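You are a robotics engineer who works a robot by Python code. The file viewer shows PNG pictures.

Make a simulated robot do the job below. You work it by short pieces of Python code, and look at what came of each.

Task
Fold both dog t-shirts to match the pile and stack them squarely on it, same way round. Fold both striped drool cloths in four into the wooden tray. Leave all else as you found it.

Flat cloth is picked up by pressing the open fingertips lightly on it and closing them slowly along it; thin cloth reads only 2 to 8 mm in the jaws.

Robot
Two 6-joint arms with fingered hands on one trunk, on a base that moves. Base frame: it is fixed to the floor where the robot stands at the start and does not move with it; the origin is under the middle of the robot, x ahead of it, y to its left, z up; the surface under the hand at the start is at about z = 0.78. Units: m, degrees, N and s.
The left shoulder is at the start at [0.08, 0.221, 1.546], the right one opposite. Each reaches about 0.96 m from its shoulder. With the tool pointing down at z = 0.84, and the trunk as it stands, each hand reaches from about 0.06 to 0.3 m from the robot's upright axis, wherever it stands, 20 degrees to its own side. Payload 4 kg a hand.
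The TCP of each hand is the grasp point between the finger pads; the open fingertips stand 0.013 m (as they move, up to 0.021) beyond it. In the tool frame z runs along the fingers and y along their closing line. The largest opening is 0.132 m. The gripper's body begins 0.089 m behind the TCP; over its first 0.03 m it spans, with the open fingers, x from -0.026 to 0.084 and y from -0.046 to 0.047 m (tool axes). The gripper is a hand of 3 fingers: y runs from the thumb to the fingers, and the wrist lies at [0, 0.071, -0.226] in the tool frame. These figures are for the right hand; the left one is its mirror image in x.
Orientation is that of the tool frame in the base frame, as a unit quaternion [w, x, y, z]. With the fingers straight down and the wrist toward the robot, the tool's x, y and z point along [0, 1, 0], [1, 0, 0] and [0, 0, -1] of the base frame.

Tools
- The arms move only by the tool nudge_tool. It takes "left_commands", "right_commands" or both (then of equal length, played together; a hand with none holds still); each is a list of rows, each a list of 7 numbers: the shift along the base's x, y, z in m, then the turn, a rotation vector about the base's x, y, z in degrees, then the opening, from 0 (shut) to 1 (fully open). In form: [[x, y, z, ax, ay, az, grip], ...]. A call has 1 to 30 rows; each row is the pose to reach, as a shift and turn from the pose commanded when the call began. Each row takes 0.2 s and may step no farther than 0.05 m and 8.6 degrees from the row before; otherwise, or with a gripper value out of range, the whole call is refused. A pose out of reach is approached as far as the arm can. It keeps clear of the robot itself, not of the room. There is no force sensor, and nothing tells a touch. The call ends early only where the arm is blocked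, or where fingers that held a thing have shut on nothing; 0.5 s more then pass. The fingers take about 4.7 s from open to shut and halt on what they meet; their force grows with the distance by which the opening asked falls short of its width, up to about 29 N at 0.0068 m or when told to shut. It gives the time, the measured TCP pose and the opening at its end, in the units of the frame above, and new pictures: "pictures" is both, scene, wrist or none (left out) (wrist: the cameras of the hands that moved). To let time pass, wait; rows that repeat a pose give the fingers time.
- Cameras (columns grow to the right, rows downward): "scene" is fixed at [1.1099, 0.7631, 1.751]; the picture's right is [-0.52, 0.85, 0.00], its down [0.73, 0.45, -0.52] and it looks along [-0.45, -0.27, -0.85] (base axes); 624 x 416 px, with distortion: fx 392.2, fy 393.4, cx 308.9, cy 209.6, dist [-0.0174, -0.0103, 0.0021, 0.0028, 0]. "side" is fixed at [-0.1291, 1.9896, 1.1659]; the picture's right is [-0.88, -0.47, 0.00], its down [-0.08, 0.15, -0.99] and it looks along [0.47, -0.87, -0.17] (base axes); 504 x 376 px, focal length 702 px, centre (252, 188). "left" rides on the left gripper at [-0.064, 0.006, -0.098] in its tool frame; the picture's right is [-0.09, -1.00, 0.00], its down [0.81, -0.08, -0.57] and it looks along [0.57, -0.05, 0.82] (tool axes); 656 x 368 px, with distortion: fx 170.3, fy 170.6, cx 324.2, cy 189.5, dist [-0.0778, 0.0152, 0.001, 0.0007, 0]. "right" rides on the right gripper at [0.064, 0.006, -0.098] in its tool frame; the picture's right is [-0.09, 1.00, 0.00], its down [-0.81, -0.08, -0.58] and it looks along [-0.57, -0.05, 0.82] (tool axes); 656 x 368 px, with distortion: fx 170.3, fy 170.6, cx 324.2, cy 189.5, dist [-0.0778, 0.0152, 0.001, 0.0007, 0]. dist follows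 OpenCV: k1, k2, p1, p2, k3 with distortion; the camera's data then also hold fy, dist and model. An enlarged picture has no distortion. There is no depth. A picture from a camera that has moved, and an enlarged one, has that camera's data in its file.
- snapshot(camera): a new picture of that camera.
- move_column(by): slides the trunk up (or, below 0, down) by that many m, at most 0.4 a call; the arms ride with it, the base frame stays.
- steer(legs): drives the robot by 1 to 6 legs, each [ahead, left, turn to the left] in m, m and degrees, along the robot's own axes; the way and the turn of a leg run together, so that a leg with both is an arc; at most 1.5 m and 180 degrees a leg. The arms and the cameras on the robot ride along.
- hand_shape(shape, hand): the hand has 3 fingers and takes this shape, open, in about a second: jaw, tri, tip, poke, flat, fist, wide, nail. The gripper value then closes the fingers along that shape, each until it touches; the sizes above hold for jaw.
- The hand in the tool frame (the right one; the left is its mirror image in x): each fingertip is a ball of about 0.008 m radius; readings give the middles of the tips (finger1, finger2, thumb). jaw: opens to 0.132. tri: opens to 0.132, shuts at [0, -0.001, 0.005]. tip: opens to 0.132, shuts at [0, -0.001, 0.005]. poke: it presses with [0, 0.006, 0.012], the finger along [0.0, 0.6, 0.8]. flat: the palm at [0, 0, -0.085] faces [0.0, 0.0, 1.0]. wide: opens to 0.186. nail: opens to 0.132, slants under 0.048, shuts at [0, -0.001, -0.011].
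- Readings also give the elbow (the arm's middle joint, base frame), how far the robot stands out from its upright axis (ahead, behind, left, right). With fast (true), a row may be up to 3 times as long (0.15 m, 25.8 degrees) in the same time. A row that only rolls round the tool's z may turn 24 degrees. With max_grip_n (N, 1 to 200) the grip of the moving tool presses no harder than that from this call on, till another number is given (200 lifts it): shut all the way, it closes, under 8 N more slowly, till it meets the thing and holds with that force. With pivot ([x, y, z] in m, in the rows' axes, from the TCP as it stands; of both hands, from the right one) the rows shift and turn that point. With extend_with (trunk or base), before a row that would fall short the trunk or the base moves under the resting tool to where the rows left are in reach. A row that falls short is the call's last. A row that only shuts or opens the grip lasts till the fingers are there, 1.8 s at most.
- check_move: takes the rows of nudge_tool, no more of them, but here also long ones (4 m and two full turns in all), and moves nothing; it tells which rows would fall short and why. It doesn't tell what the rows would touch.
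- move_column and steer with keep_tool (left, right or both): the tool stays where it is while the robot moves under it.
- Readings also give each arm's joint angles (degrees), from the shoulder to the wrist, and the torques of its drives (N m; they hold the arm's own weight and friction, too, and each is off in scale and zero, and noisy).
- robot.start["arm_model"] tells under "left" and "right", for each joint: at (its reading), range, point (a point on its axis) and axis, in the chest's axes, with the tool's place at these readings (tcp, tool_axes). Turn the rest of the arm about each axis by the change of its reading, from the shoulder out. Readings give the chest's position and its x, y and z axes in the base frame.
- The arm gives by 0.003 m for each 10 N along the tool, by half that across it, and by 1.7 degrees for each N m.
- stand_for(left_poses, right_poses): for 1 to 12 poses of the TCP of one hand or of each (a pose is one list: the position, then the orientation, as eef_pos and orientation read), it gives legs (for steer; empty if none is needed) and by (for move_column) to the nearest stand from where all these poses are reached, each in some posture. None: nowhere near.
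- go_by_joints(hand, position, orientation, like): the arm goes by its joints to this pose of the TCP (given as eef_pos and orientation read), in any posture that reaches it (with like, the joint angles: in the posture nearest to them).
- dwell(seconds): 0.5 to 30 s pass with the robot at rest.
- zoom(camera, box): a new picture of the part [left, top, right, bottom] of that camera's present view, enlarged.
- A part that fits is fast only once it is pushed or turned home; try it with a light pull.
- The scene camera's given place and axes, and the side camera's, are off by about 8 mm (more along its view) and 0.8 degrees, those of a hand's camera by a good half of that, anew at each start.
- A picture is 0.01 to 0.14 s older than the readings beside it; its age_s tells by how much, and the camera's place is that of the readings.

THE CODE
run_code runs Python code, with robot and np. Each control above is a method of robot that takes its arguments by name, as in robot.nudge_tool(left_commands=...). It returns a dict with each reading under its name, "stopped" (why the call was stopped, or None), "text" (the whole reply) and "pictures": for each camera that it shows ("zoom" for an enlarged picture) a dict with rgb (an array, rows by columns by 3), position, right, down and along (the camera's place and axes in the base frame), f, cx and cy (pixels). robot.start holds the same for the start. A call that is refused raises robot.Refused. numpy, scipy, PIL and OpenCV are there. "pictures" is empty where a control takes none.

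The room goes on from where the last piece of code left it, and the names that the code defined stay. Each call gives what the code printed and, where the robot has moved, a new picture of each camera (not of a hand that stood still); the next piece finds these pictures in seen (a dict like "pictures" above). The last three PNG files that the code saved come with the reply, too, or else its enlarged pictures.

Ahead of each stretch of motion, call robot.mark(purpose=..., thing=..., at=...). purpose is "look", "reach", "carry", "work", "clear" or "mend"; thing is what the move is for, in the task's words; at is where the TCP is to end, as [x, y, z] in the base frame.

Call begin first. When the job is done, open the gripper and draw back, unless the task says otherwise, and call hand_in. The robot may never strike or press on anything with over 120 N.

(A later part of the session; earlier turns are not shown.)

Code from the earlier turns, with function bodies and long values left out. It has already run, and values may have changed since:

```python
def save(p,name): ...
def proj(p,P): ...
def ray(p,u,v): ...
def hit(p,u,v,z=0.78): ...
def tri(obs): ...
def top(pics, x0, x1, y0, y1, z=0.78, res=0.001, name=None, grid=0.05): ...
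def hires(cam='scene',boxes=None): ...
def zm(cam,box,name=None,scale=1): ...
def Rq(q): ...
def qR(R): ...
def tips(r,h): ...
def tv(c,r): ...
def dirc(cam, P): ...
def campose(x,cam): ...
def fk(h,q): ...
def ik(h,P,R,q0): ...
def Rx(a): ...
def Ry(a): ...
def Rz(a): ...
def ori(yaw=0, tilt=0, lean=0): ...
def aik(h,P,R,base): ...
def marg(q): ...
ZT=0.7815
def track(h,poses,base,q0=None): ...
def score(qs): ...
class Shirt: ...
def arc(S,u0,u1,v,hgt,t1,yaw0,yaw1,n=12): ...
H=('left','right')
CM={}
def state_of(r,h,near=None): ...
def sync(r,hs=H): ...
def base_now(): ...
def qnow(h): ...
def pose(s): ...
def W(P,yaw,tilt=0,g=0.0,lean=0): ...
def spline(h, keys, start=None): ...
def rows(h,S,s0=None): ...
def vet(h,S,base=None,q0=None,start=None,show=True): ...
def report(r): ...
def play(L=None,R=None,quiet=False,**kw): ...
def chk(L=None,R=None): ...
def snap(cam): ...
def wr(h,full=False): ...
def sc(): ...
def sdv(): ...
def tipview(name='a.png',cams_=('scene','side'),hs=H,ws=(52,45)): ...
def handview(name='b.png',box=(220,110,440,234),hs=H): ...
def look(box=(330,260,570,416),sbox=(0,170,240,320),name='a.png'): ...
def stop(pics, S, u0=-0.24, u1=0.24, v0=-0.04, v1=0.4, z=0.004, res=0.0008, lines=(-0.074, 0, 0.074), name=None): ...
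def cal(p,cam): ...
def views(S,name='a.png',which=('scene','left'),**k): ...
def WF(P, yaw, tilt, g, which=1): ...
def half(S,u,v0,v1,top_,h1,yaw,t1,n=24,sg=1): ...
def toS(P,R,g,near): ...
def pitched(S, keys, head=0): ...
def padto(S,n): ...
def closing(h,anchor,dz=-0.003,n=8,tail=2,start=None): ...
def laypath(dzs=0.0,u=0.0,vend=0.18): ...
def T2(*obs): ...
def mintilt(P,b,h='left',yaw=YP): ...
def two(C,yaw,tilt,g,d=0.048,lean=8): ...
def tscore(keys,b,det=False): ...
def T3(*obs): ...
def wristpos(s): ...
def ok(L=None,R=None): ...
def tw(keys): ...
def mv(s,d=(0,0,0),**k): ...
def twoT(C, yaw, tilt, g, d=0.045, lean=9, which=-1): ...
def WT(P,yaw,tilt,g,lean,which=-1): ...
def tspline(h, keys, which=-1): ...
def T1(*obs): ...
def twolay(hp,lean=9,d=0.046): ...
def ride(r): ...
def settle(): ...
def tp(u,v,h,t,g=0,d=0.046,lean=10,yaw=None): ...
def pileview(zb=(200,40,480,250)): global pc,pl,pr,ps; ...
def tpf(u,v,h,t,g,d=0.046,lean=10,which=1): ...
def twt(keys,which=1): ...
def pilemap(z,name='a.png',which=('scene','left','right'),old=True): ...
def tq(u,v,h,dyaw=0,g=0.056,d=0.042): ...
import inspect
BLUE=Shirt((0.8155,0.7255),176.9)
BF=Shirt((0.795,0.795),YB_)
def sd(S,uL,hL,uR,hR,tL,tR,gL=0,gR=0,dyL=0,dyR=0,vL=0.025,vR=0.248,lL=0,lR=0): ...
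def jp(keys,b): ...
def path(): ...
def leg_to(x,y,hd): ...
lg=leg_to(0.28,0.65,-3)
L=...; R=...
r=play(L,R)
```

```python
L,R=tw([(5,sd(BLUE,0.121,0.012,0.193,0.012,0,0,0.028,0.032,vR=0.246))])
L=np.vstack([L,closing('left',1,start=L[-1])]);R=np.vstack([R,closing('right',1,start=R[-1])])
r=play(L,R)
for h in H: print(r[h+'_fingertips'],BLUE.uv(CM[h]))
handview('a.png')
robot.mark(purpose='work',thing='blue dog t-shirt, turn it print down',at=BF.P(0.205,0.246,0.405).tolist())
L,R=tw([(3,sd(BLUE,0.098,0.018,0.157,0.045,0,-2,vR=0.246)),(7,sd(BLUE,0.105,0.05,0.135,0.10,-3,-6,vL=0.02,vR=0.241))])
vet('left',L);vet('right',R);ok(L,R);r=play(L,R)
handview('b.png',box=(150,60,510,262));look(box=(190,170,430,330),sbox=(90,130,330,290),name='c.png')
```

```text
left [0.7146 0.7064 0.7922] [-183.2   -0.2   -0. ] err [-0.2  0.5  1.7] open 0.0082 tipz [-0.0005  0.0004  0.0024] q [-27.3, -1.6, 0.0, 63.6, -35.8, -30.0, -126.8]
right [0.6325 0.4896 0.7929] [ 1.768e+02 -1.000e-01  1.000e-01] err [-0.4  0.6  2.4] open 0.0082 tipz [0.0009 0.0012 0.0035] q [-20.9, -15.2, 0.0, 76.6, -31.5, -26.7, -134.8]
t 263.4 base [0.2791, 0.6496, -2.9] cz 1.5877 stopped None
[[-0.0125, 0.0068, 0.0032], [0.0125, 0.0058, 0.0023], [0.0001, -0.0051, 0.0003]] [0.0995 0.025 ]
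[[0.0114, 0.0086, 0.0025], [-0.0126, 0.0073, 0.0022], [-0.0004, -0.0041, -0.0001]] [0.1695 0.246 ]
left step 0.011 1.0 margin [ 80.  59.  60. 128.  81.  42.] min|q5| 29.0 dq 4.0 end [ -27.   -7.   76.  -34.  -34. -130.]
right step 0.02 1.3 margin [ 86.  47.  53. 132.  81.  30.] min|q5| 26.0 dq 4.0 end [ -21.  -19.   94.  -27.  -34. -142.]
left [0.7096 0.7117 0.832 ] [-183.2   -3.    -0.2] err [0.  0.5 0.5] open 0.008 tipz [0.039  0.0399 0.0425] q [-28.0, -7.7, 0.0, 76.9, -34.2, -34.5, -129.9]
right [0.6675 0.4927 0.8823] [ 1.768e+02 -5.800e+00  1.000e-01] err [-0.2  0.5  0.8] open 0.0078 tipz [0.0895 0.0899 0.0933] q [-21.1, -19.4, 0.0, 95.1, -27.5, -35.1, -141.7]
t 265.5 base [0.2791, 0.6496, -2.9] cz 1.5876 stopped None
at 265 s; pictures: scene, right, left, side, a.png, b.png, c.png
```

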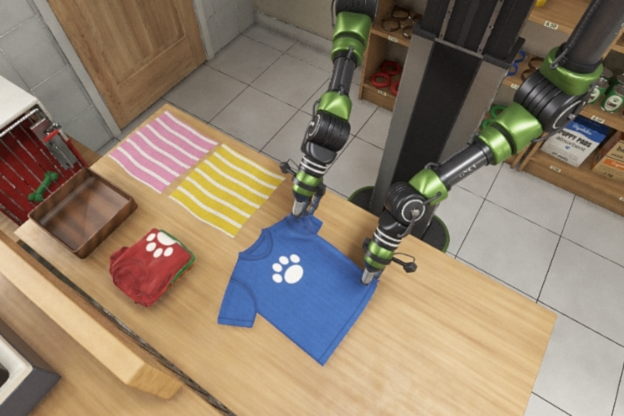

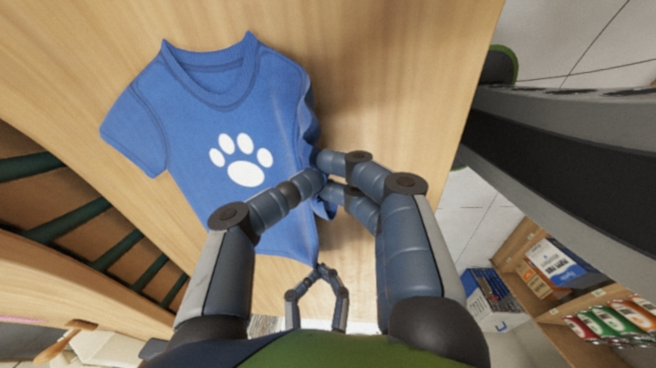

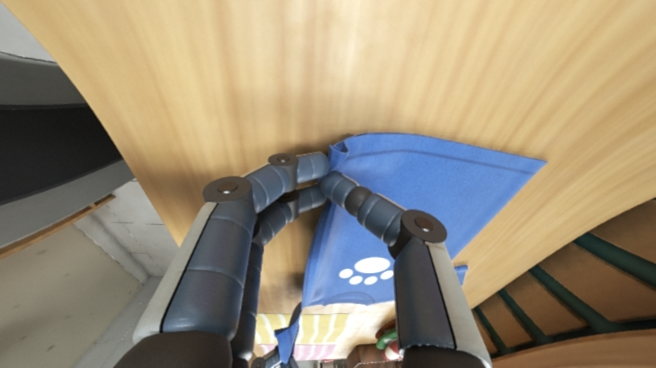

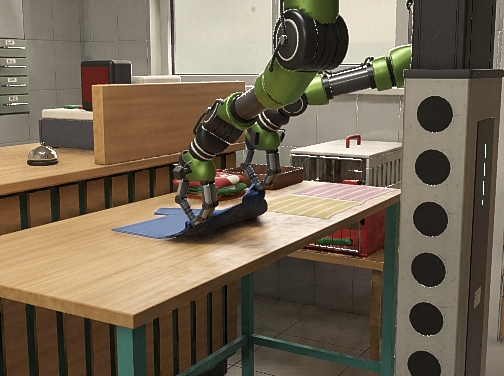

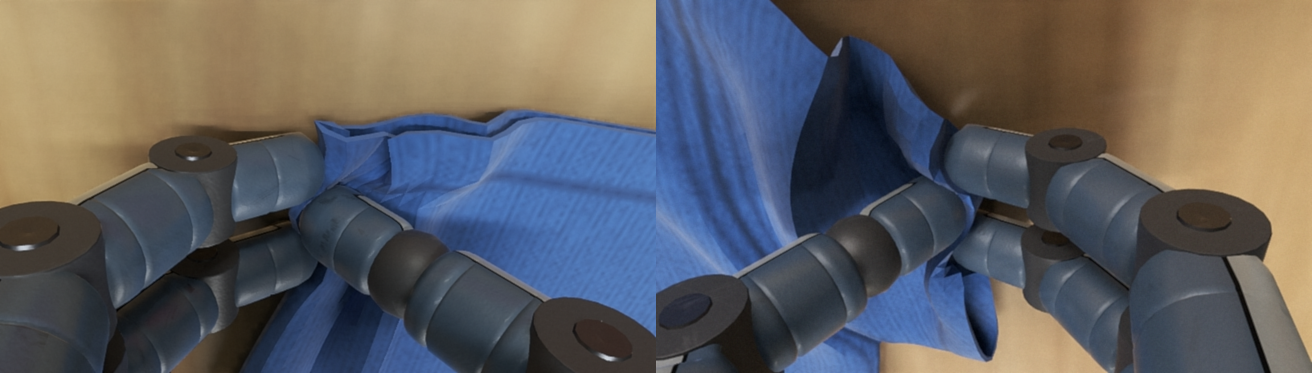

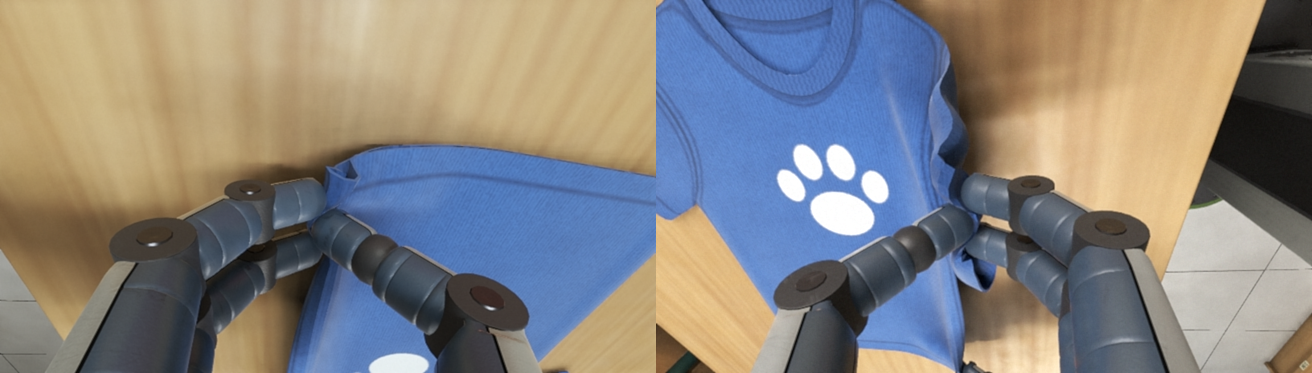

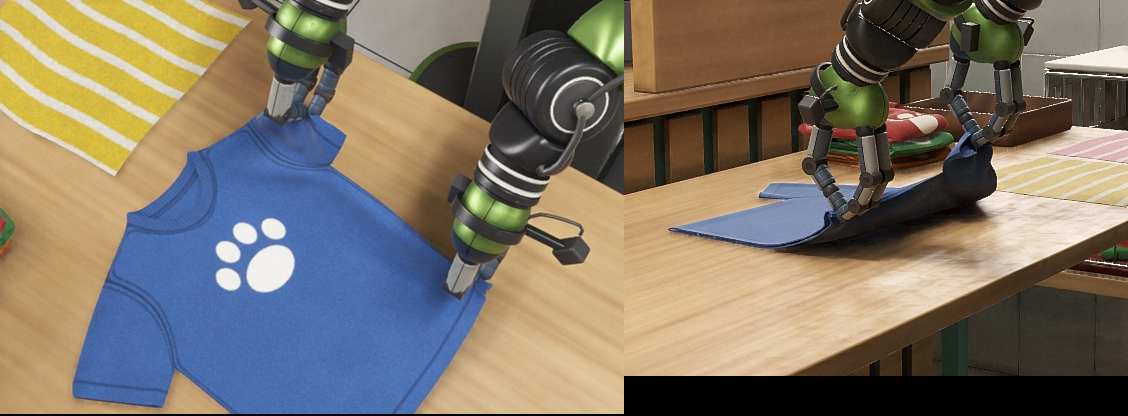

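```python
k=dict(vR=0.246)
L,R=tw([(7,sd(BF,0.150,0.17,0.165,0.235,-10,-16,vL=0.04,vR=0.261)),(13,sd(BF,0.192,0.285,0.195,0.352,-19,-30,**k)),(18,sd(BF,0.198,0.338,0.198,0.406,-25,-40,**k))])
qa=vet('left',L);qb=vet('right',R);ok(L,R)
r=play(L,R)
look(box=(220,60,520,330),sbox=(150,0,400,260),name='a.png');handview('b.png',box=(100,20,560,278))
```

```text
left step 0.028 1.6 margin [ 61.  20.   6. 110.  62.  36.] min|q5| 34.0 dq 7.0 end [ -46.  -46.  141.  -54.  -53. -118.]
right step 0.029 2.7 margin [28. 30.  6. 87. 33. 30.] min|q5| 34.0 dq 5.0 end [ -79.  -36.  141.  -77.  -82. -107.]
left [0.5958 0.7811 1.1199] [-183.1  -25.    -0. ] err [-0.1  0.4  0.4] open 0.0078 tipz [0.3246 0.3259 0.3323] q [-48.1, -46.4, 0.0, 141.6, -54.6, -55.4, -116.3]
right [0.5833 0.5611 1.1878] [ 1.77e+02 -3.98e+01 -1.00e-01] err [-0.7  1.   0.3] open 0.0078 tipz [0.3908 0.3922 0.401 ] q [-80.4, -36.3, 0.0, 141.4, -77.6, -83.6, -106.7]
t 269.4 base [0.2792, 0.6496, -2.8] cz 1.5876 stopped None
at 271 s; pictures: scene, right, left, side, a.png, b.png
```

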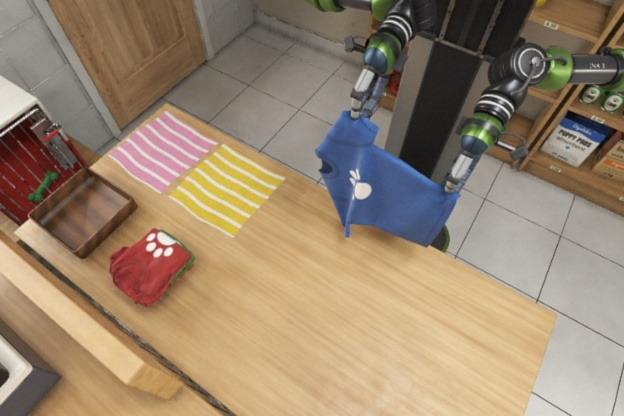

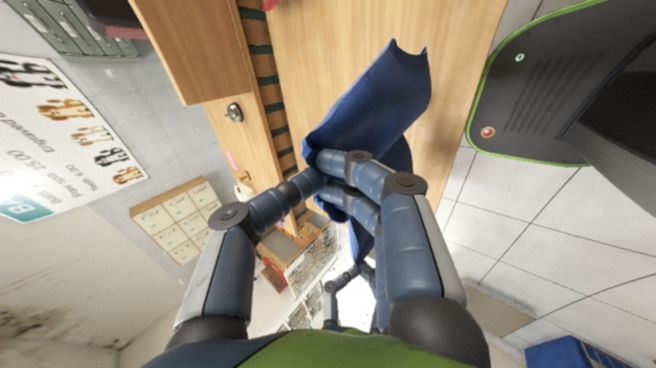

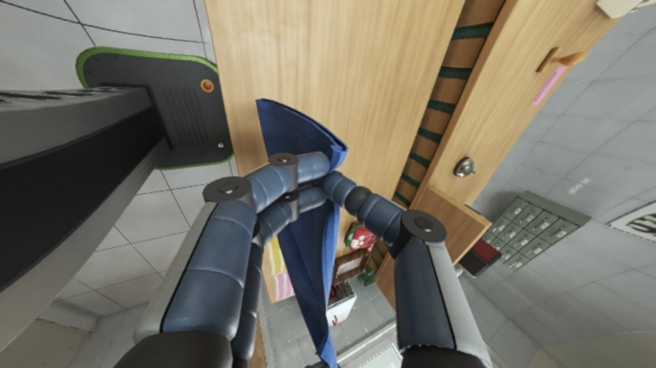

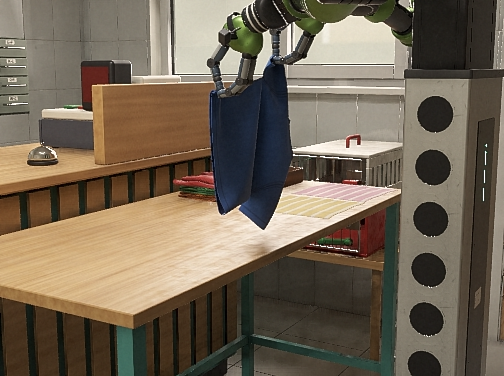

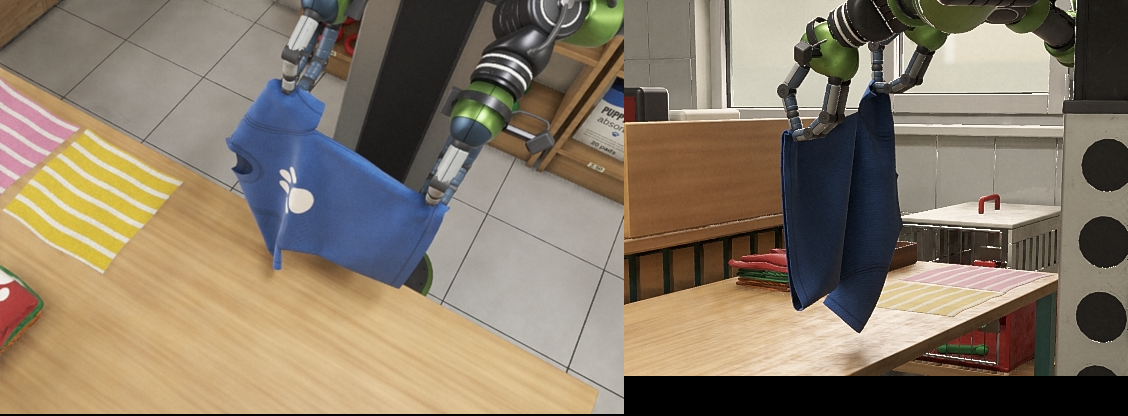

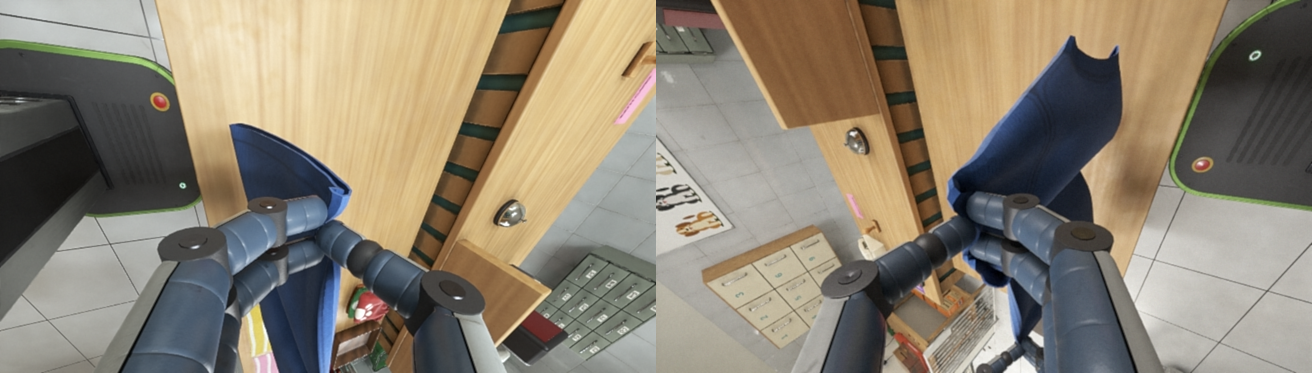

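```python
pc=cal(zm('scene',[290,100,480,260],'a.png',2),'scene');ps=cal(zm('side',[160,40,340,245],'b.png',2),'side')
print(pc['rgb'].shape,ps['rgb'].shape);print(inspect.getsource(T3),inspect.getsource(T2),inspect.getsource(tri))
```

```text
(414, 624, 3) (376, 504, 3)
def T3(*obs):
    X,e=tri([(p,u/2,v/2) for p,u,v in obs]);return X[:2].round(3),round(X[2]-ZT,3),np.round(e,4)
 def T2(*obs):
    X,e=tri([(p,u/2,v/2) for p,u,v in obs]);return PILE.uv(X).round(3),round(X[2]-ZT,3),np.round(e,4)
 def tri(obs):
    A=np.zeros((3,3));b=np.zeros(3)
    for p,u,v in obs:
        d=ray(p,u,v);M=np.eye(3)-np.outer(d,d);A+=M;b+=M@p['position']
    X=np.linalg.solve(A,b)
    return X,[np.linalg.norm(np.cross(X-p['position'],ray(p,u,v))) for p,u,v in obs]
at 271 s; pictures: a.png, b.png
```

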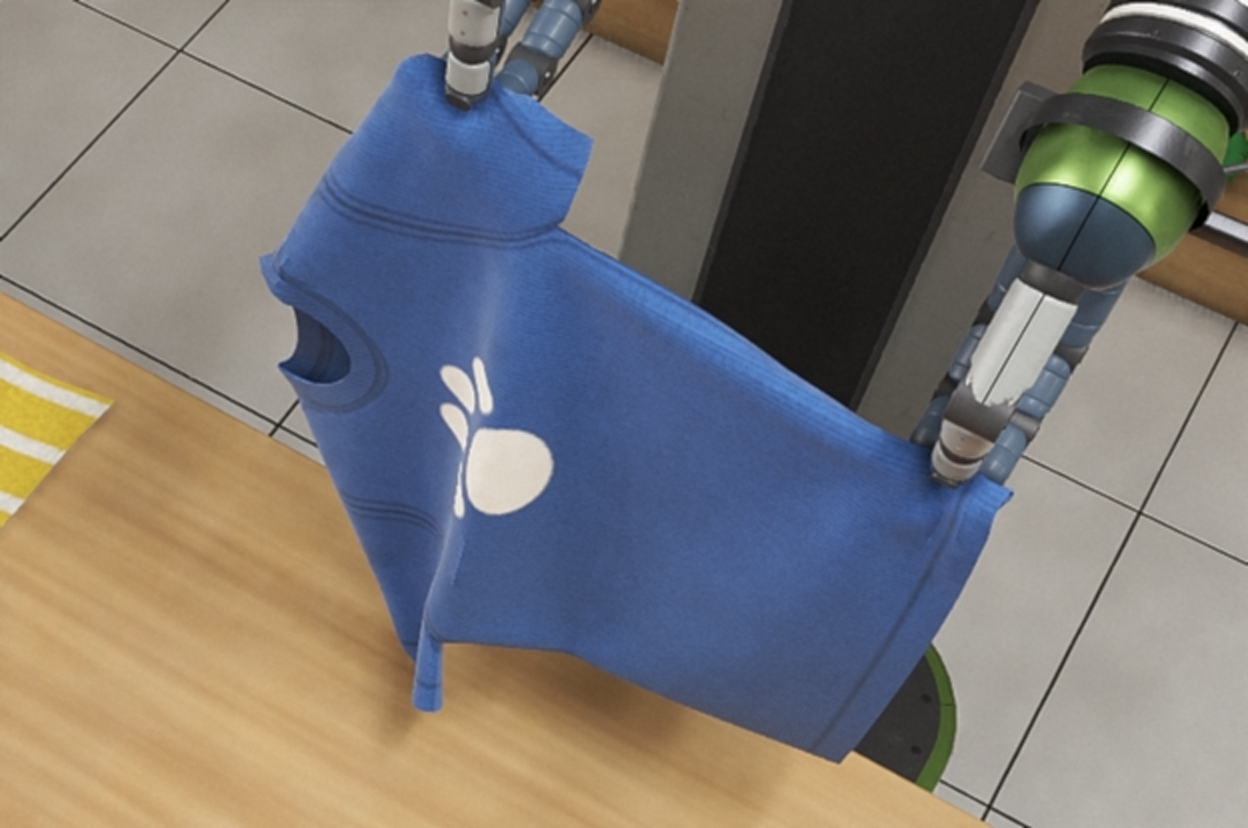

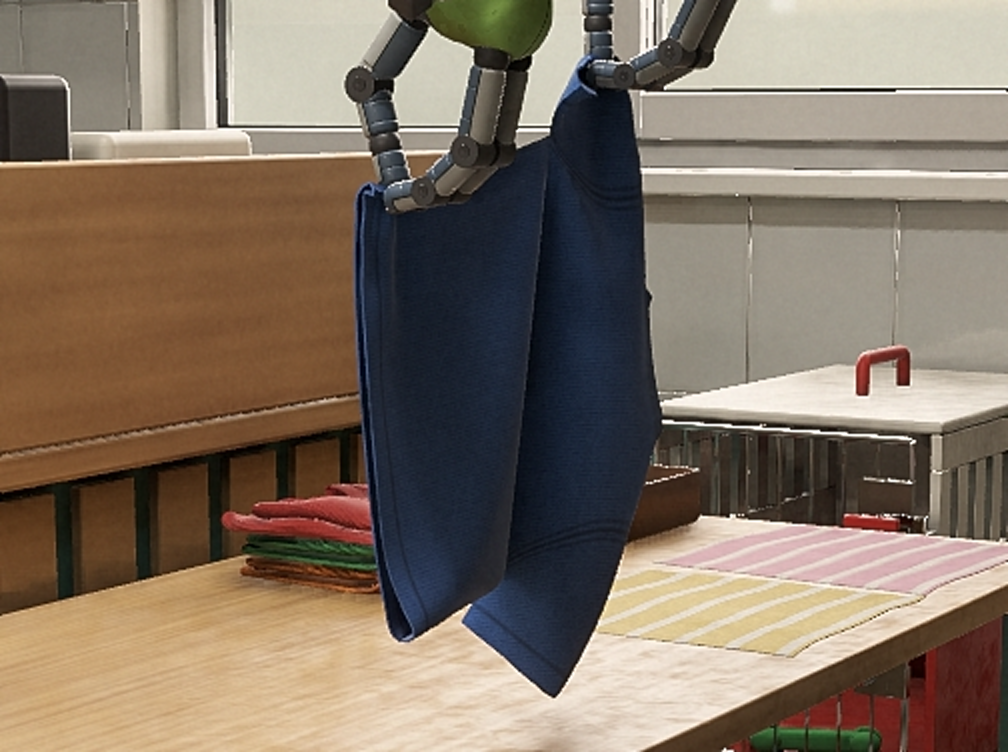

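```python
print('sleeve low tip',T3((pc,428,710),(ps,463,622)))
print('sleeve top tip',T3((pc,418,668),(ps,556,695)))
print('hem corner B',T3((pc,840,760),(ps,404,640)))
print('armpit A',T3((pc,560,228),(ps,551,138)))
print('hem corner A',T3((pc,1012,492),(ps,362,188)))
print('collar tip A',T3((pc,262,260),(ps,650,293)))
print('collar tip B',T3((pc,280,366),(ps,660,412)))
```

```text
sleeve low tip (array([0.655, 0.611]), np.float64(0.062), array([0.0004, 0.0004]))
sleeve top tip (array([0.607, 0.584]), np.float64(0.013), array([0.0043, 0.0043]))
hem corner B (array([0.588, 0.797]), np.float64(0.091), array([0.0019, 0.0019]))
armpit A (array([0.594, 0.607]), np.float64(0.363), array([0.0006, 0.0006]))
hem corner A (array([0.604, 0.803]), np.float64(0.34), array([0.0027, 0.0027]))
collar tip A (array([0.593, 0.473]), np.float64(0.261), array([0.0008, 0.0008]))
collar tip B (array([0.584, 0.48 ]), np.float64(0.183), array([0.0039, 0.0039]))
at 271 s; pictures: none, as the robot has not moved
```

```python
L,R=tw([(5,sd(BF,0.15,0.30,0.148,0.367,-17,-26,vL=0.031,vR=0.254)),(12,sd(BF,0.07,0.225,0.055,0.29,-8,-9,vL=0.042,vR=0.267))])
qa=vet('left',L);qb=vet('right',R);ok(L,R)
r=play(L,R)
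pc=cal(zm('scene',[240,120,460,320],'a.png',2),'scene');ps=cal(zm('side',[130,70,340,260],'b.png',2),'side')
```

```text
left step 0.021 2.1 margin [ 61.  20.   6. 110.  62.  17.] min|q5| 50.0 dq 7.0 end [ -19.  -17.  113.  -18.  -51. -155.]
right step 0.023 3.7 margin [28. 30.  6. 86. 33. 19.] min|q5| 62.0 dq 7.0 end [ -25.  -12.  120.  -21.  -63. -153.]
left [0.723  0.7572 1.0071] [-1.832e+02 -8.100e+00 -1.000e-01] err [0.2 0.4 0.6] open 0.0078 tipz [0.2135 0.2145 0.218 ] q [-20.1, -17.6, 0.0, 114.3, -18.6, -51.8, -154.8]
right [0.7257 0.5318 1.0719] [176.8  -9.1  -0.3] err [0.1 0.4 0.4] open 0.0074 tipz [0.2785 0.2775 0.2831] q [-25.5, -13.1, 0.0, 121.2, -21.5, -63.5, -152.4]
t 273.3 base [0.2792, 0.6496, -2.8] cz 1.5876 stopped None
at 274 s; pictures: scene, right, left, side, a.png, b.png
```

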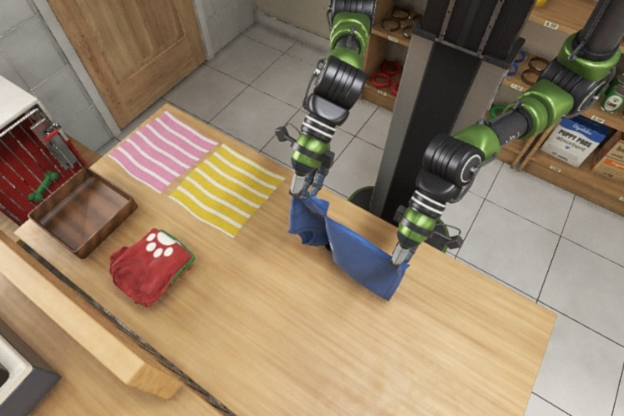

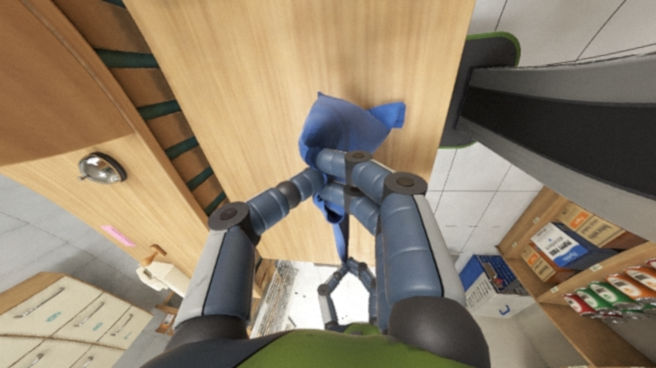

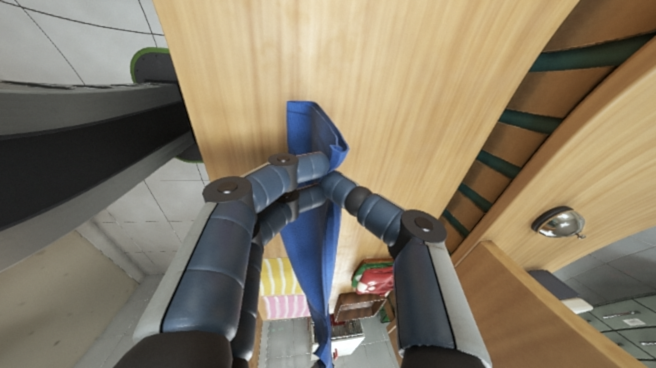

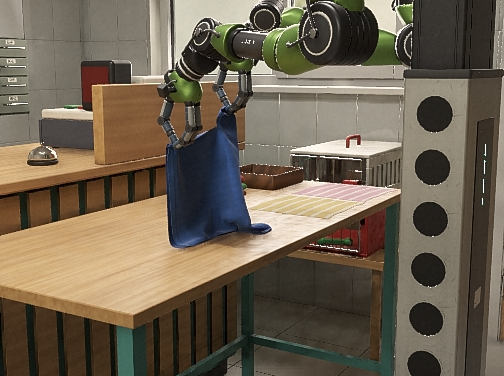

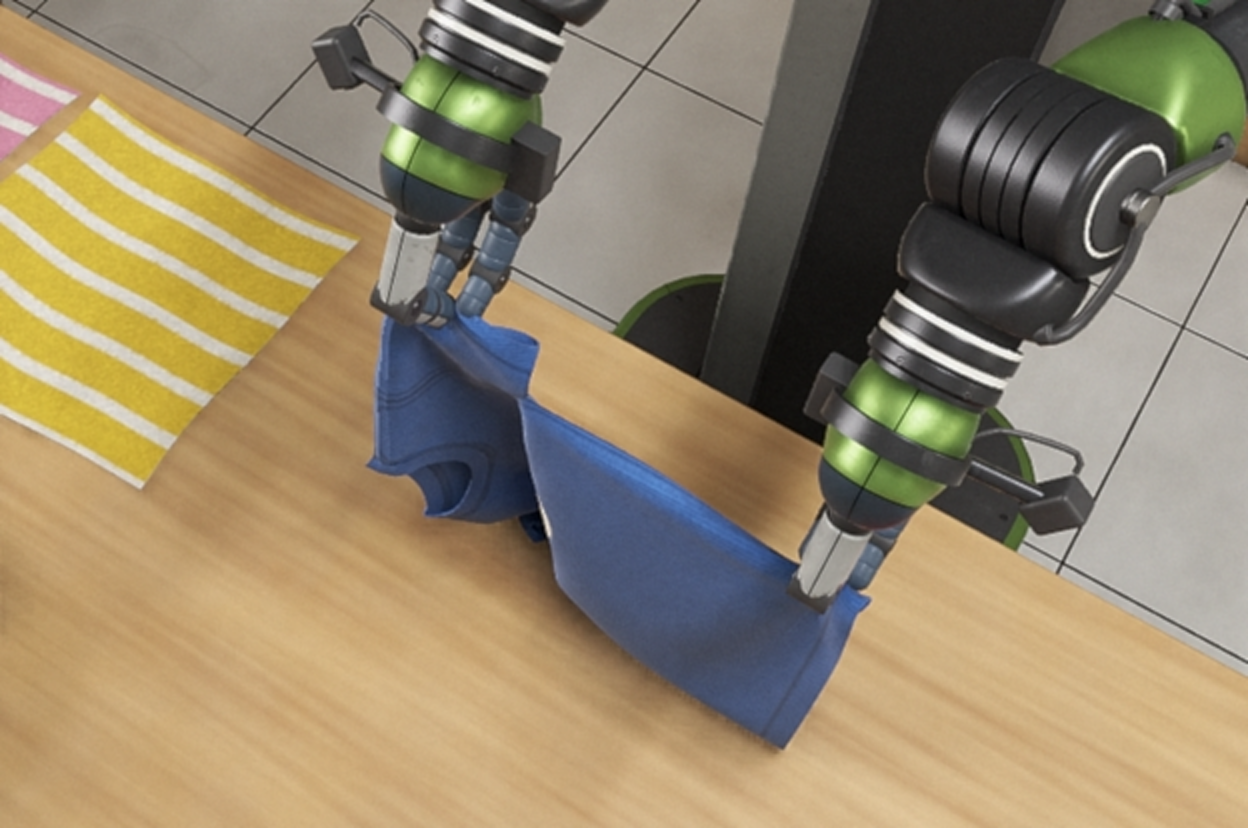

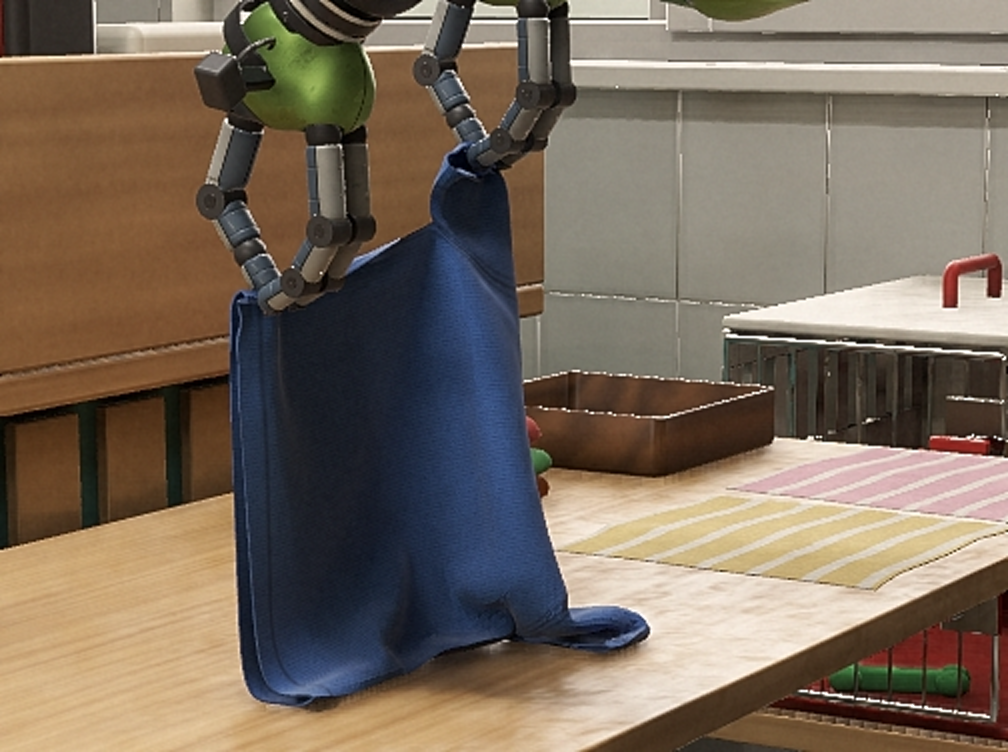

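```python
ps=cal(zm('side',[215,200,285,252],'a.png',2),'side');pr=cal(zm('right',[290,70,440,170],'b.png',2),'right');pc=cal(zm('scene',[280,190,380,290],'c.png',2),'scene')
```

```text
at 274 s; pictures: a.png, b.png, c.png
```

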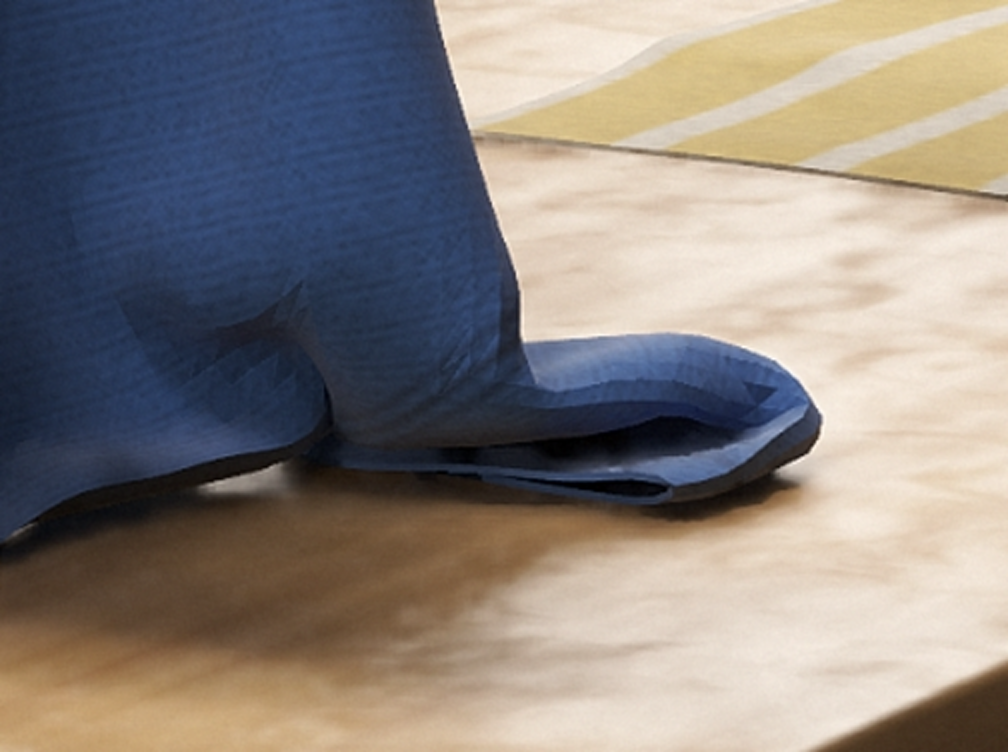

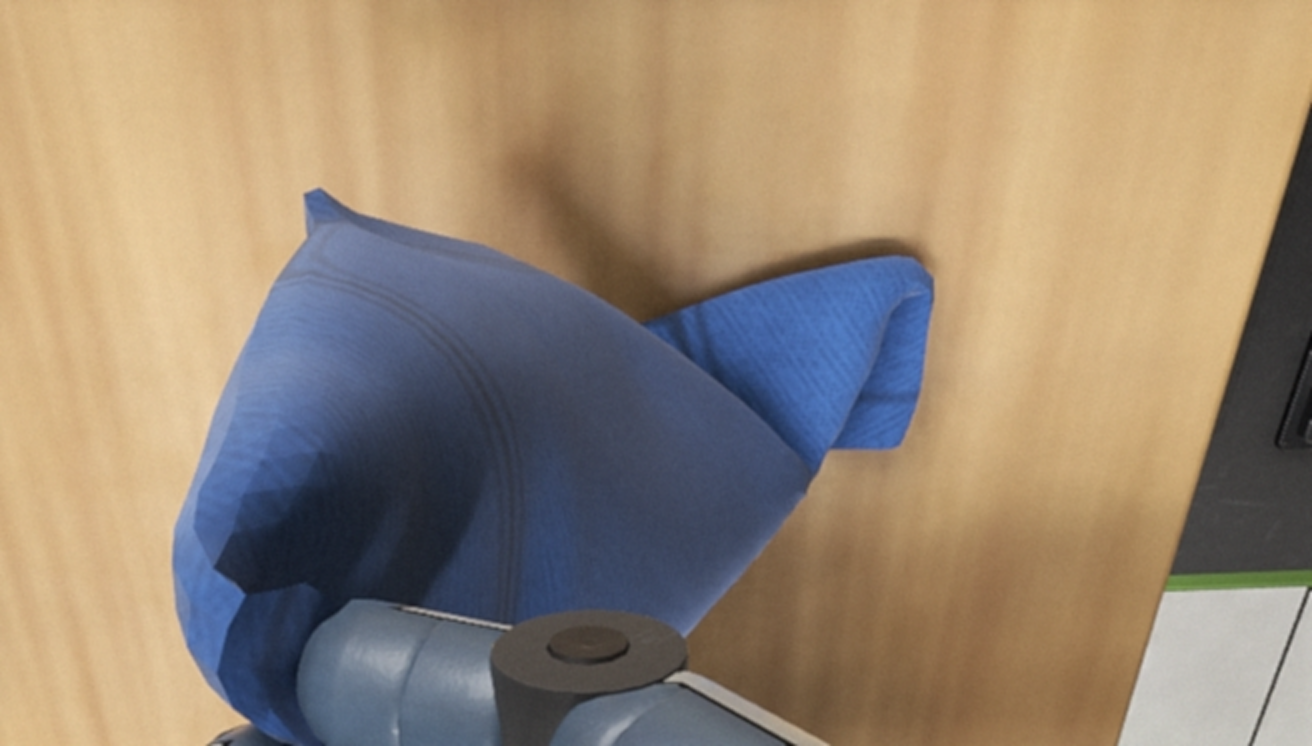

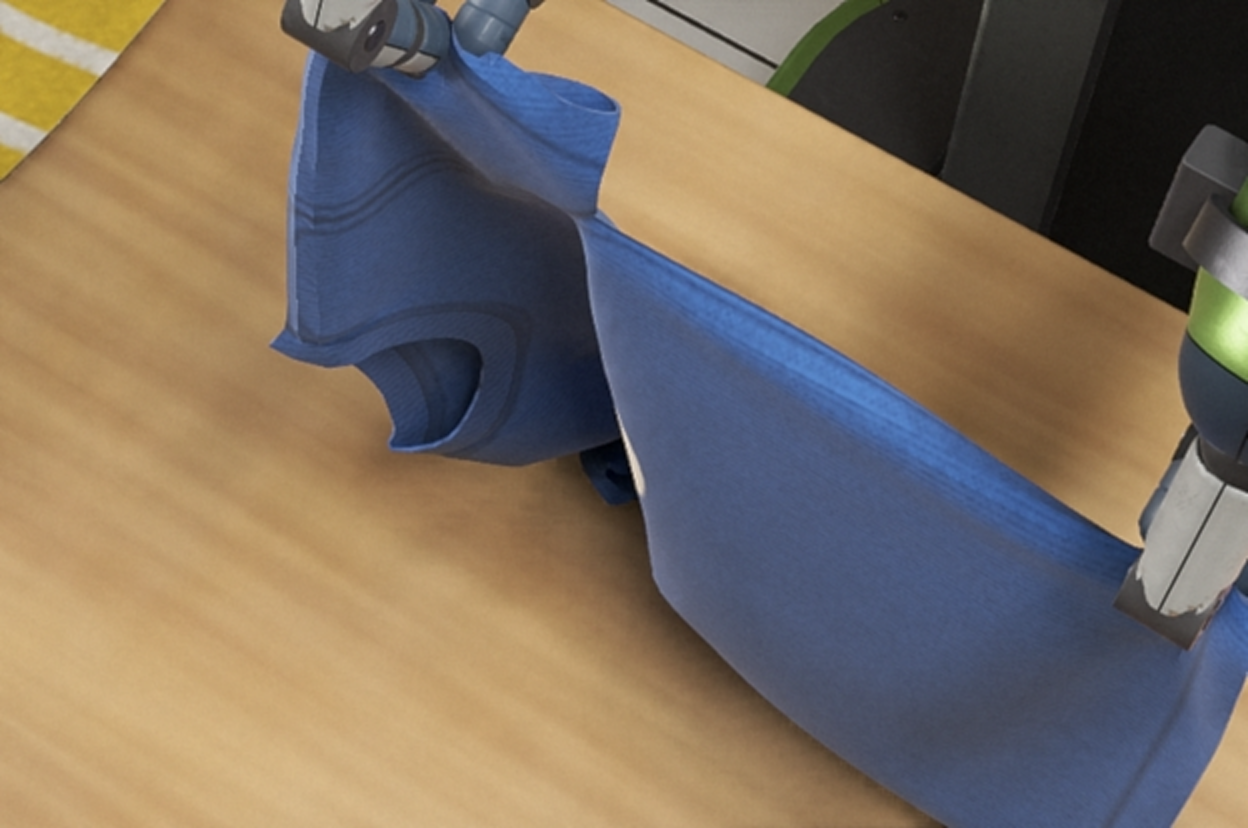

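```python
print('cuff top tip',T3((ps,670,490),(pr,902,447)))
print('fold end',T3((ps,815,410),(pr,930,275)))
print('cuff low tip',T3((ps,310,458),(pc,612,502)), hit(pc,306,251,ZT+0.004))
print('collar A',T3((pc,272,345),(pr,318,190)))
print(CM)
```

```text
cuff top tip (array([0.608, 0.589]), np.float64(0.005), array([0.0016, 0.0016]))
fold end (array([0.607, 0.542]), np.float64(0.009), array([0.0021, 0.0021]))
cuff low tip (array([0.684, 0.575]), np.float64(-0.002), array([0.0023, 0.0023])) [0.68816498 0.57763973 0.7855    ]
collar A (array([0.75 , 0.492]), np.float64(0.127), array([0.0002, 0.0002]))
{'left': array([   0.72283112,    0.75684698,    1.0065    , -183.1       ,
         -8.        ,    0.        ,    0.        ]), 'right': array([  0.72564144,   0.53136504,   1.0715    , 176.9       ,
        -9.        ,   0.        ,   0.        ])}
at 274 s; pictures: none, as the robot has not moved
```

```python
robot.mark(purpose='mend',thing='blue dog t-shirt, draw out the twisted sleeve',at=BF.P(0.035,0.267,0.36).tolist())
L,R=tw([(7,sd(BF,0.045,0.295,0.035,0.355,-10,-11,vL=0.042,vR=0.269))])
qa=vet('left',L);qb=vet('right',R);ok(L,R)
r=play(L,R)
ps=cal(zm('side',[150,120,300,255],'a.png',2),'side');pr=cal(zm('right',[270,60,450,180],'b.png',2),'right');pc=cal(zm('scene',[250,150,430,310],'c.png',2),'scene')
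```

```text
left step 0.016 0.4 margin [ 88.  49.  26. 146.  55.  12.] min|q5| 51.0 dq 2.0 end [ -18.  -13.  121.  -16.  -60. -160.]
right step 0.014 0.4 margin [ 82.  54.  20. 143.  44.  14.] min|q5| 63.0 dq 2.0 end [ -24.   -8.  127.  -20.  -71. -158.]
left [0.7484 0.756  1.0772] [-183.3  -10.1    0. ] err [0.6 0.5 0.7] open 0.0078 tipz [0.2834 0.2844 0.2883] q [-18.8, -13.8, 0.0, 122.3, -16.2, -60.9, -159.9]
right [0.7455 0.5291 1.137 ] [ 1.769e+02 -1.100e+01  1.000e-01] err [-0.   0.8  0.5] open 0.0074 tipz [0.3434 0.3423 0.3484] q [-24.3, -8.2, 0.0, 127.5, -20.0, -72.2, -157.6]
t 275.9 base [0.2791, 0.6496, -2.8] cz 1.5876 stopped None
at 277 s; pictures: scene, right, left, side, a.png, b.png, c.png
```

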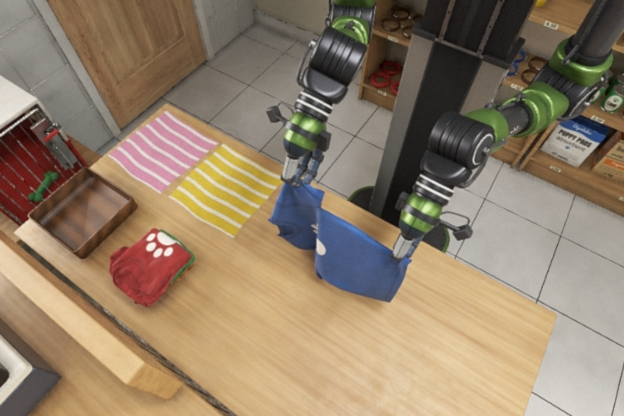

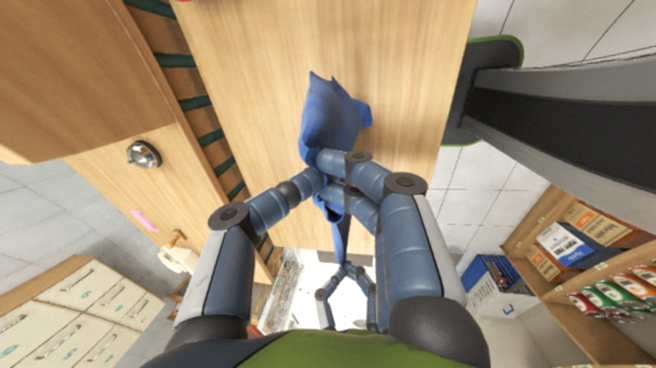

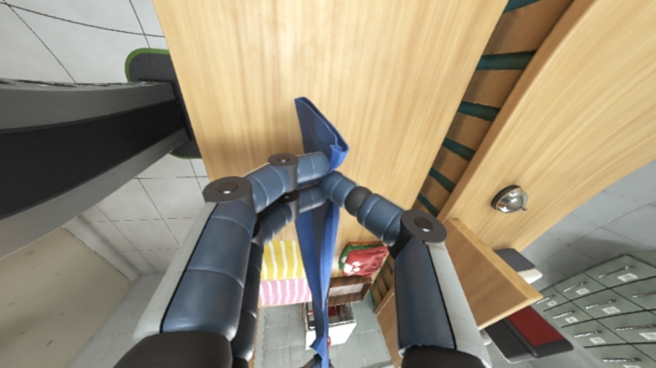

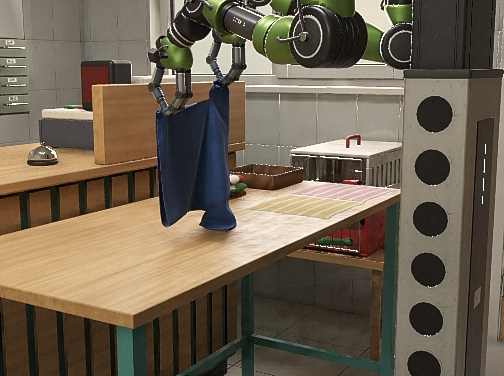

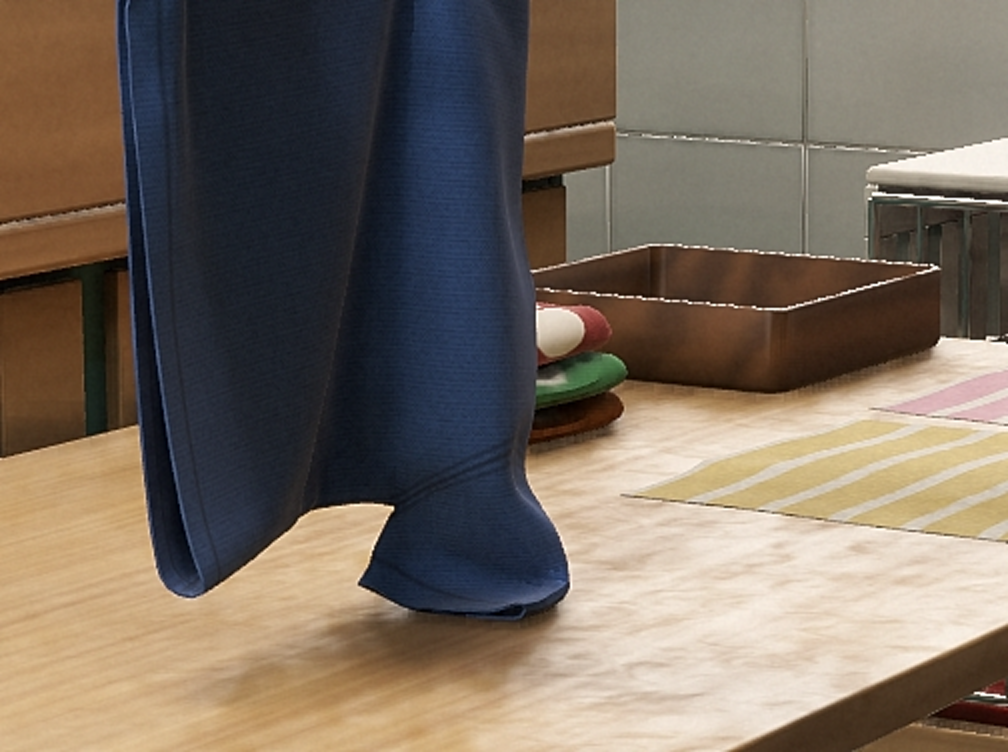

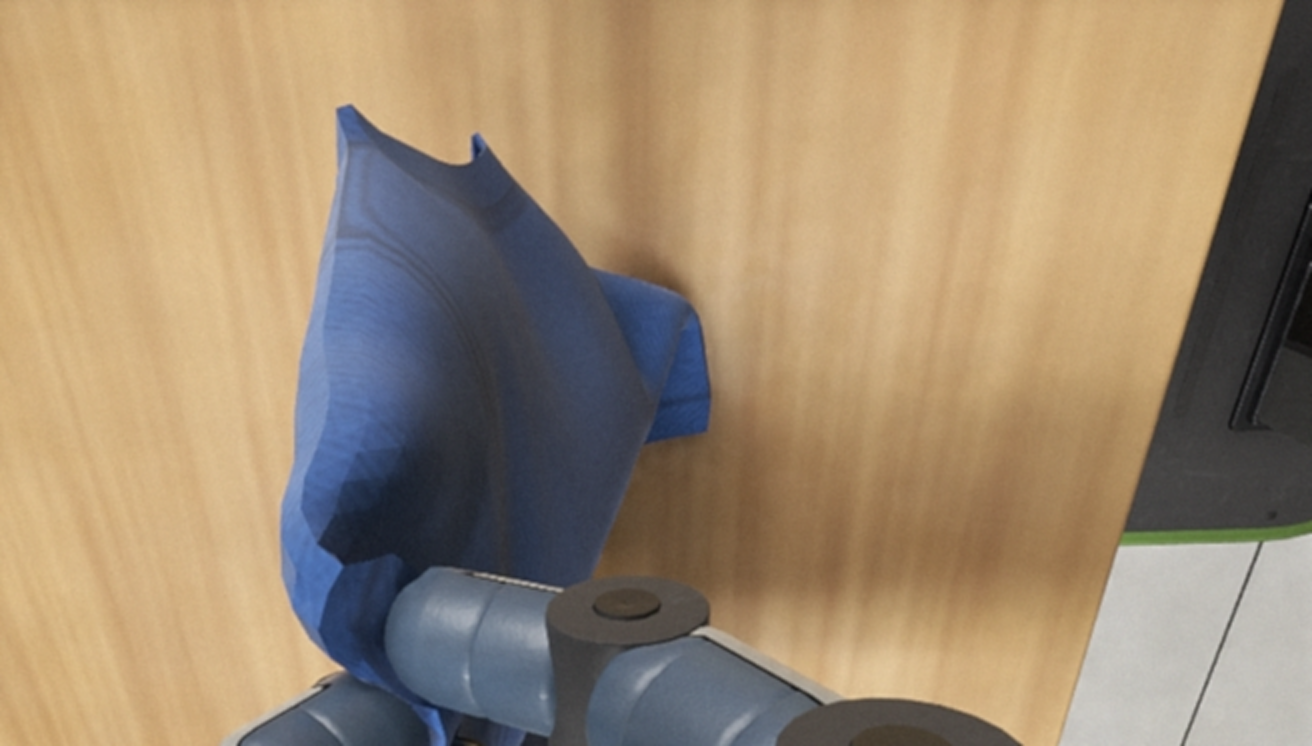

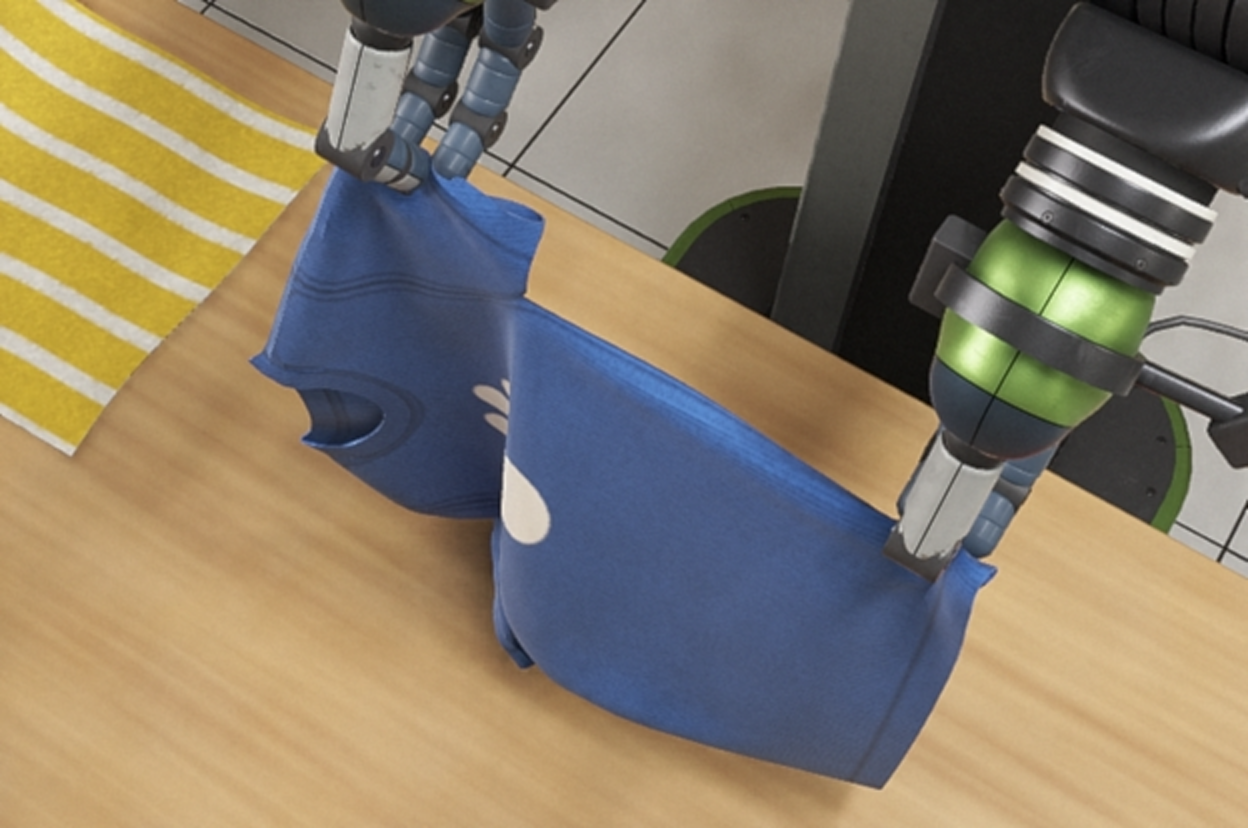

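```python
L,R=tw([(8,sd(BF,0.02,0.325,0.015,0.35,-10,-11,vL=-0.012,vR=0.222))])
qa=vet('left',L);qb=vet('right',R);ok(L,R)
r=play(L,R)
ps=cal(zm('side',[120,120,270,255],'a.png',2),'side');pr=cal(zm('right',[270,60,450,180],'b.png',2),'right');pc=cal(zm('scene',[260,160,440,320],'c.png',2),'scene')
```

```text
left step 0.012 0.0 margin [ 89.  53.  23. 148.  51.  -1.] min|q5| 60.0 dq 2.0 end [  -7.  -10.  124.   -6.  -64. -173.]
right step 0.009 0.0 margin [ 77.  58.  20. 140.  43.  14.] min|q5| 71.0 dq 1.0 end [ -30.   -2.  120.  -24.  -72. -152.]
left [0.7757 0.8079 1.1073] [-182.8  -10.1   -0. ] err [ 0.  -0.2  0.8] open 0.0078 tipz [0.3135 0.3145 0.3184] q [-7.6, -10.6, 0.0, 124.8, -6.5, -64.4, -172.3]
right [0.7684 0.575  1.1315] [176.8 -10.9   0.2] err [0.4 0.9 0. ] open 0.0074 tipz [0.338  0.3368 0.3429] q [-30.1, -2.5, 0.0, 120.9, -24.3, -73.2, -152.3]
t 279.1 base [0.2792, 0.6496, -2.8] cz 1.5876 stopped None
at 280 s; pictures: scene, right, left, side, a.png, b.png, c.png
```

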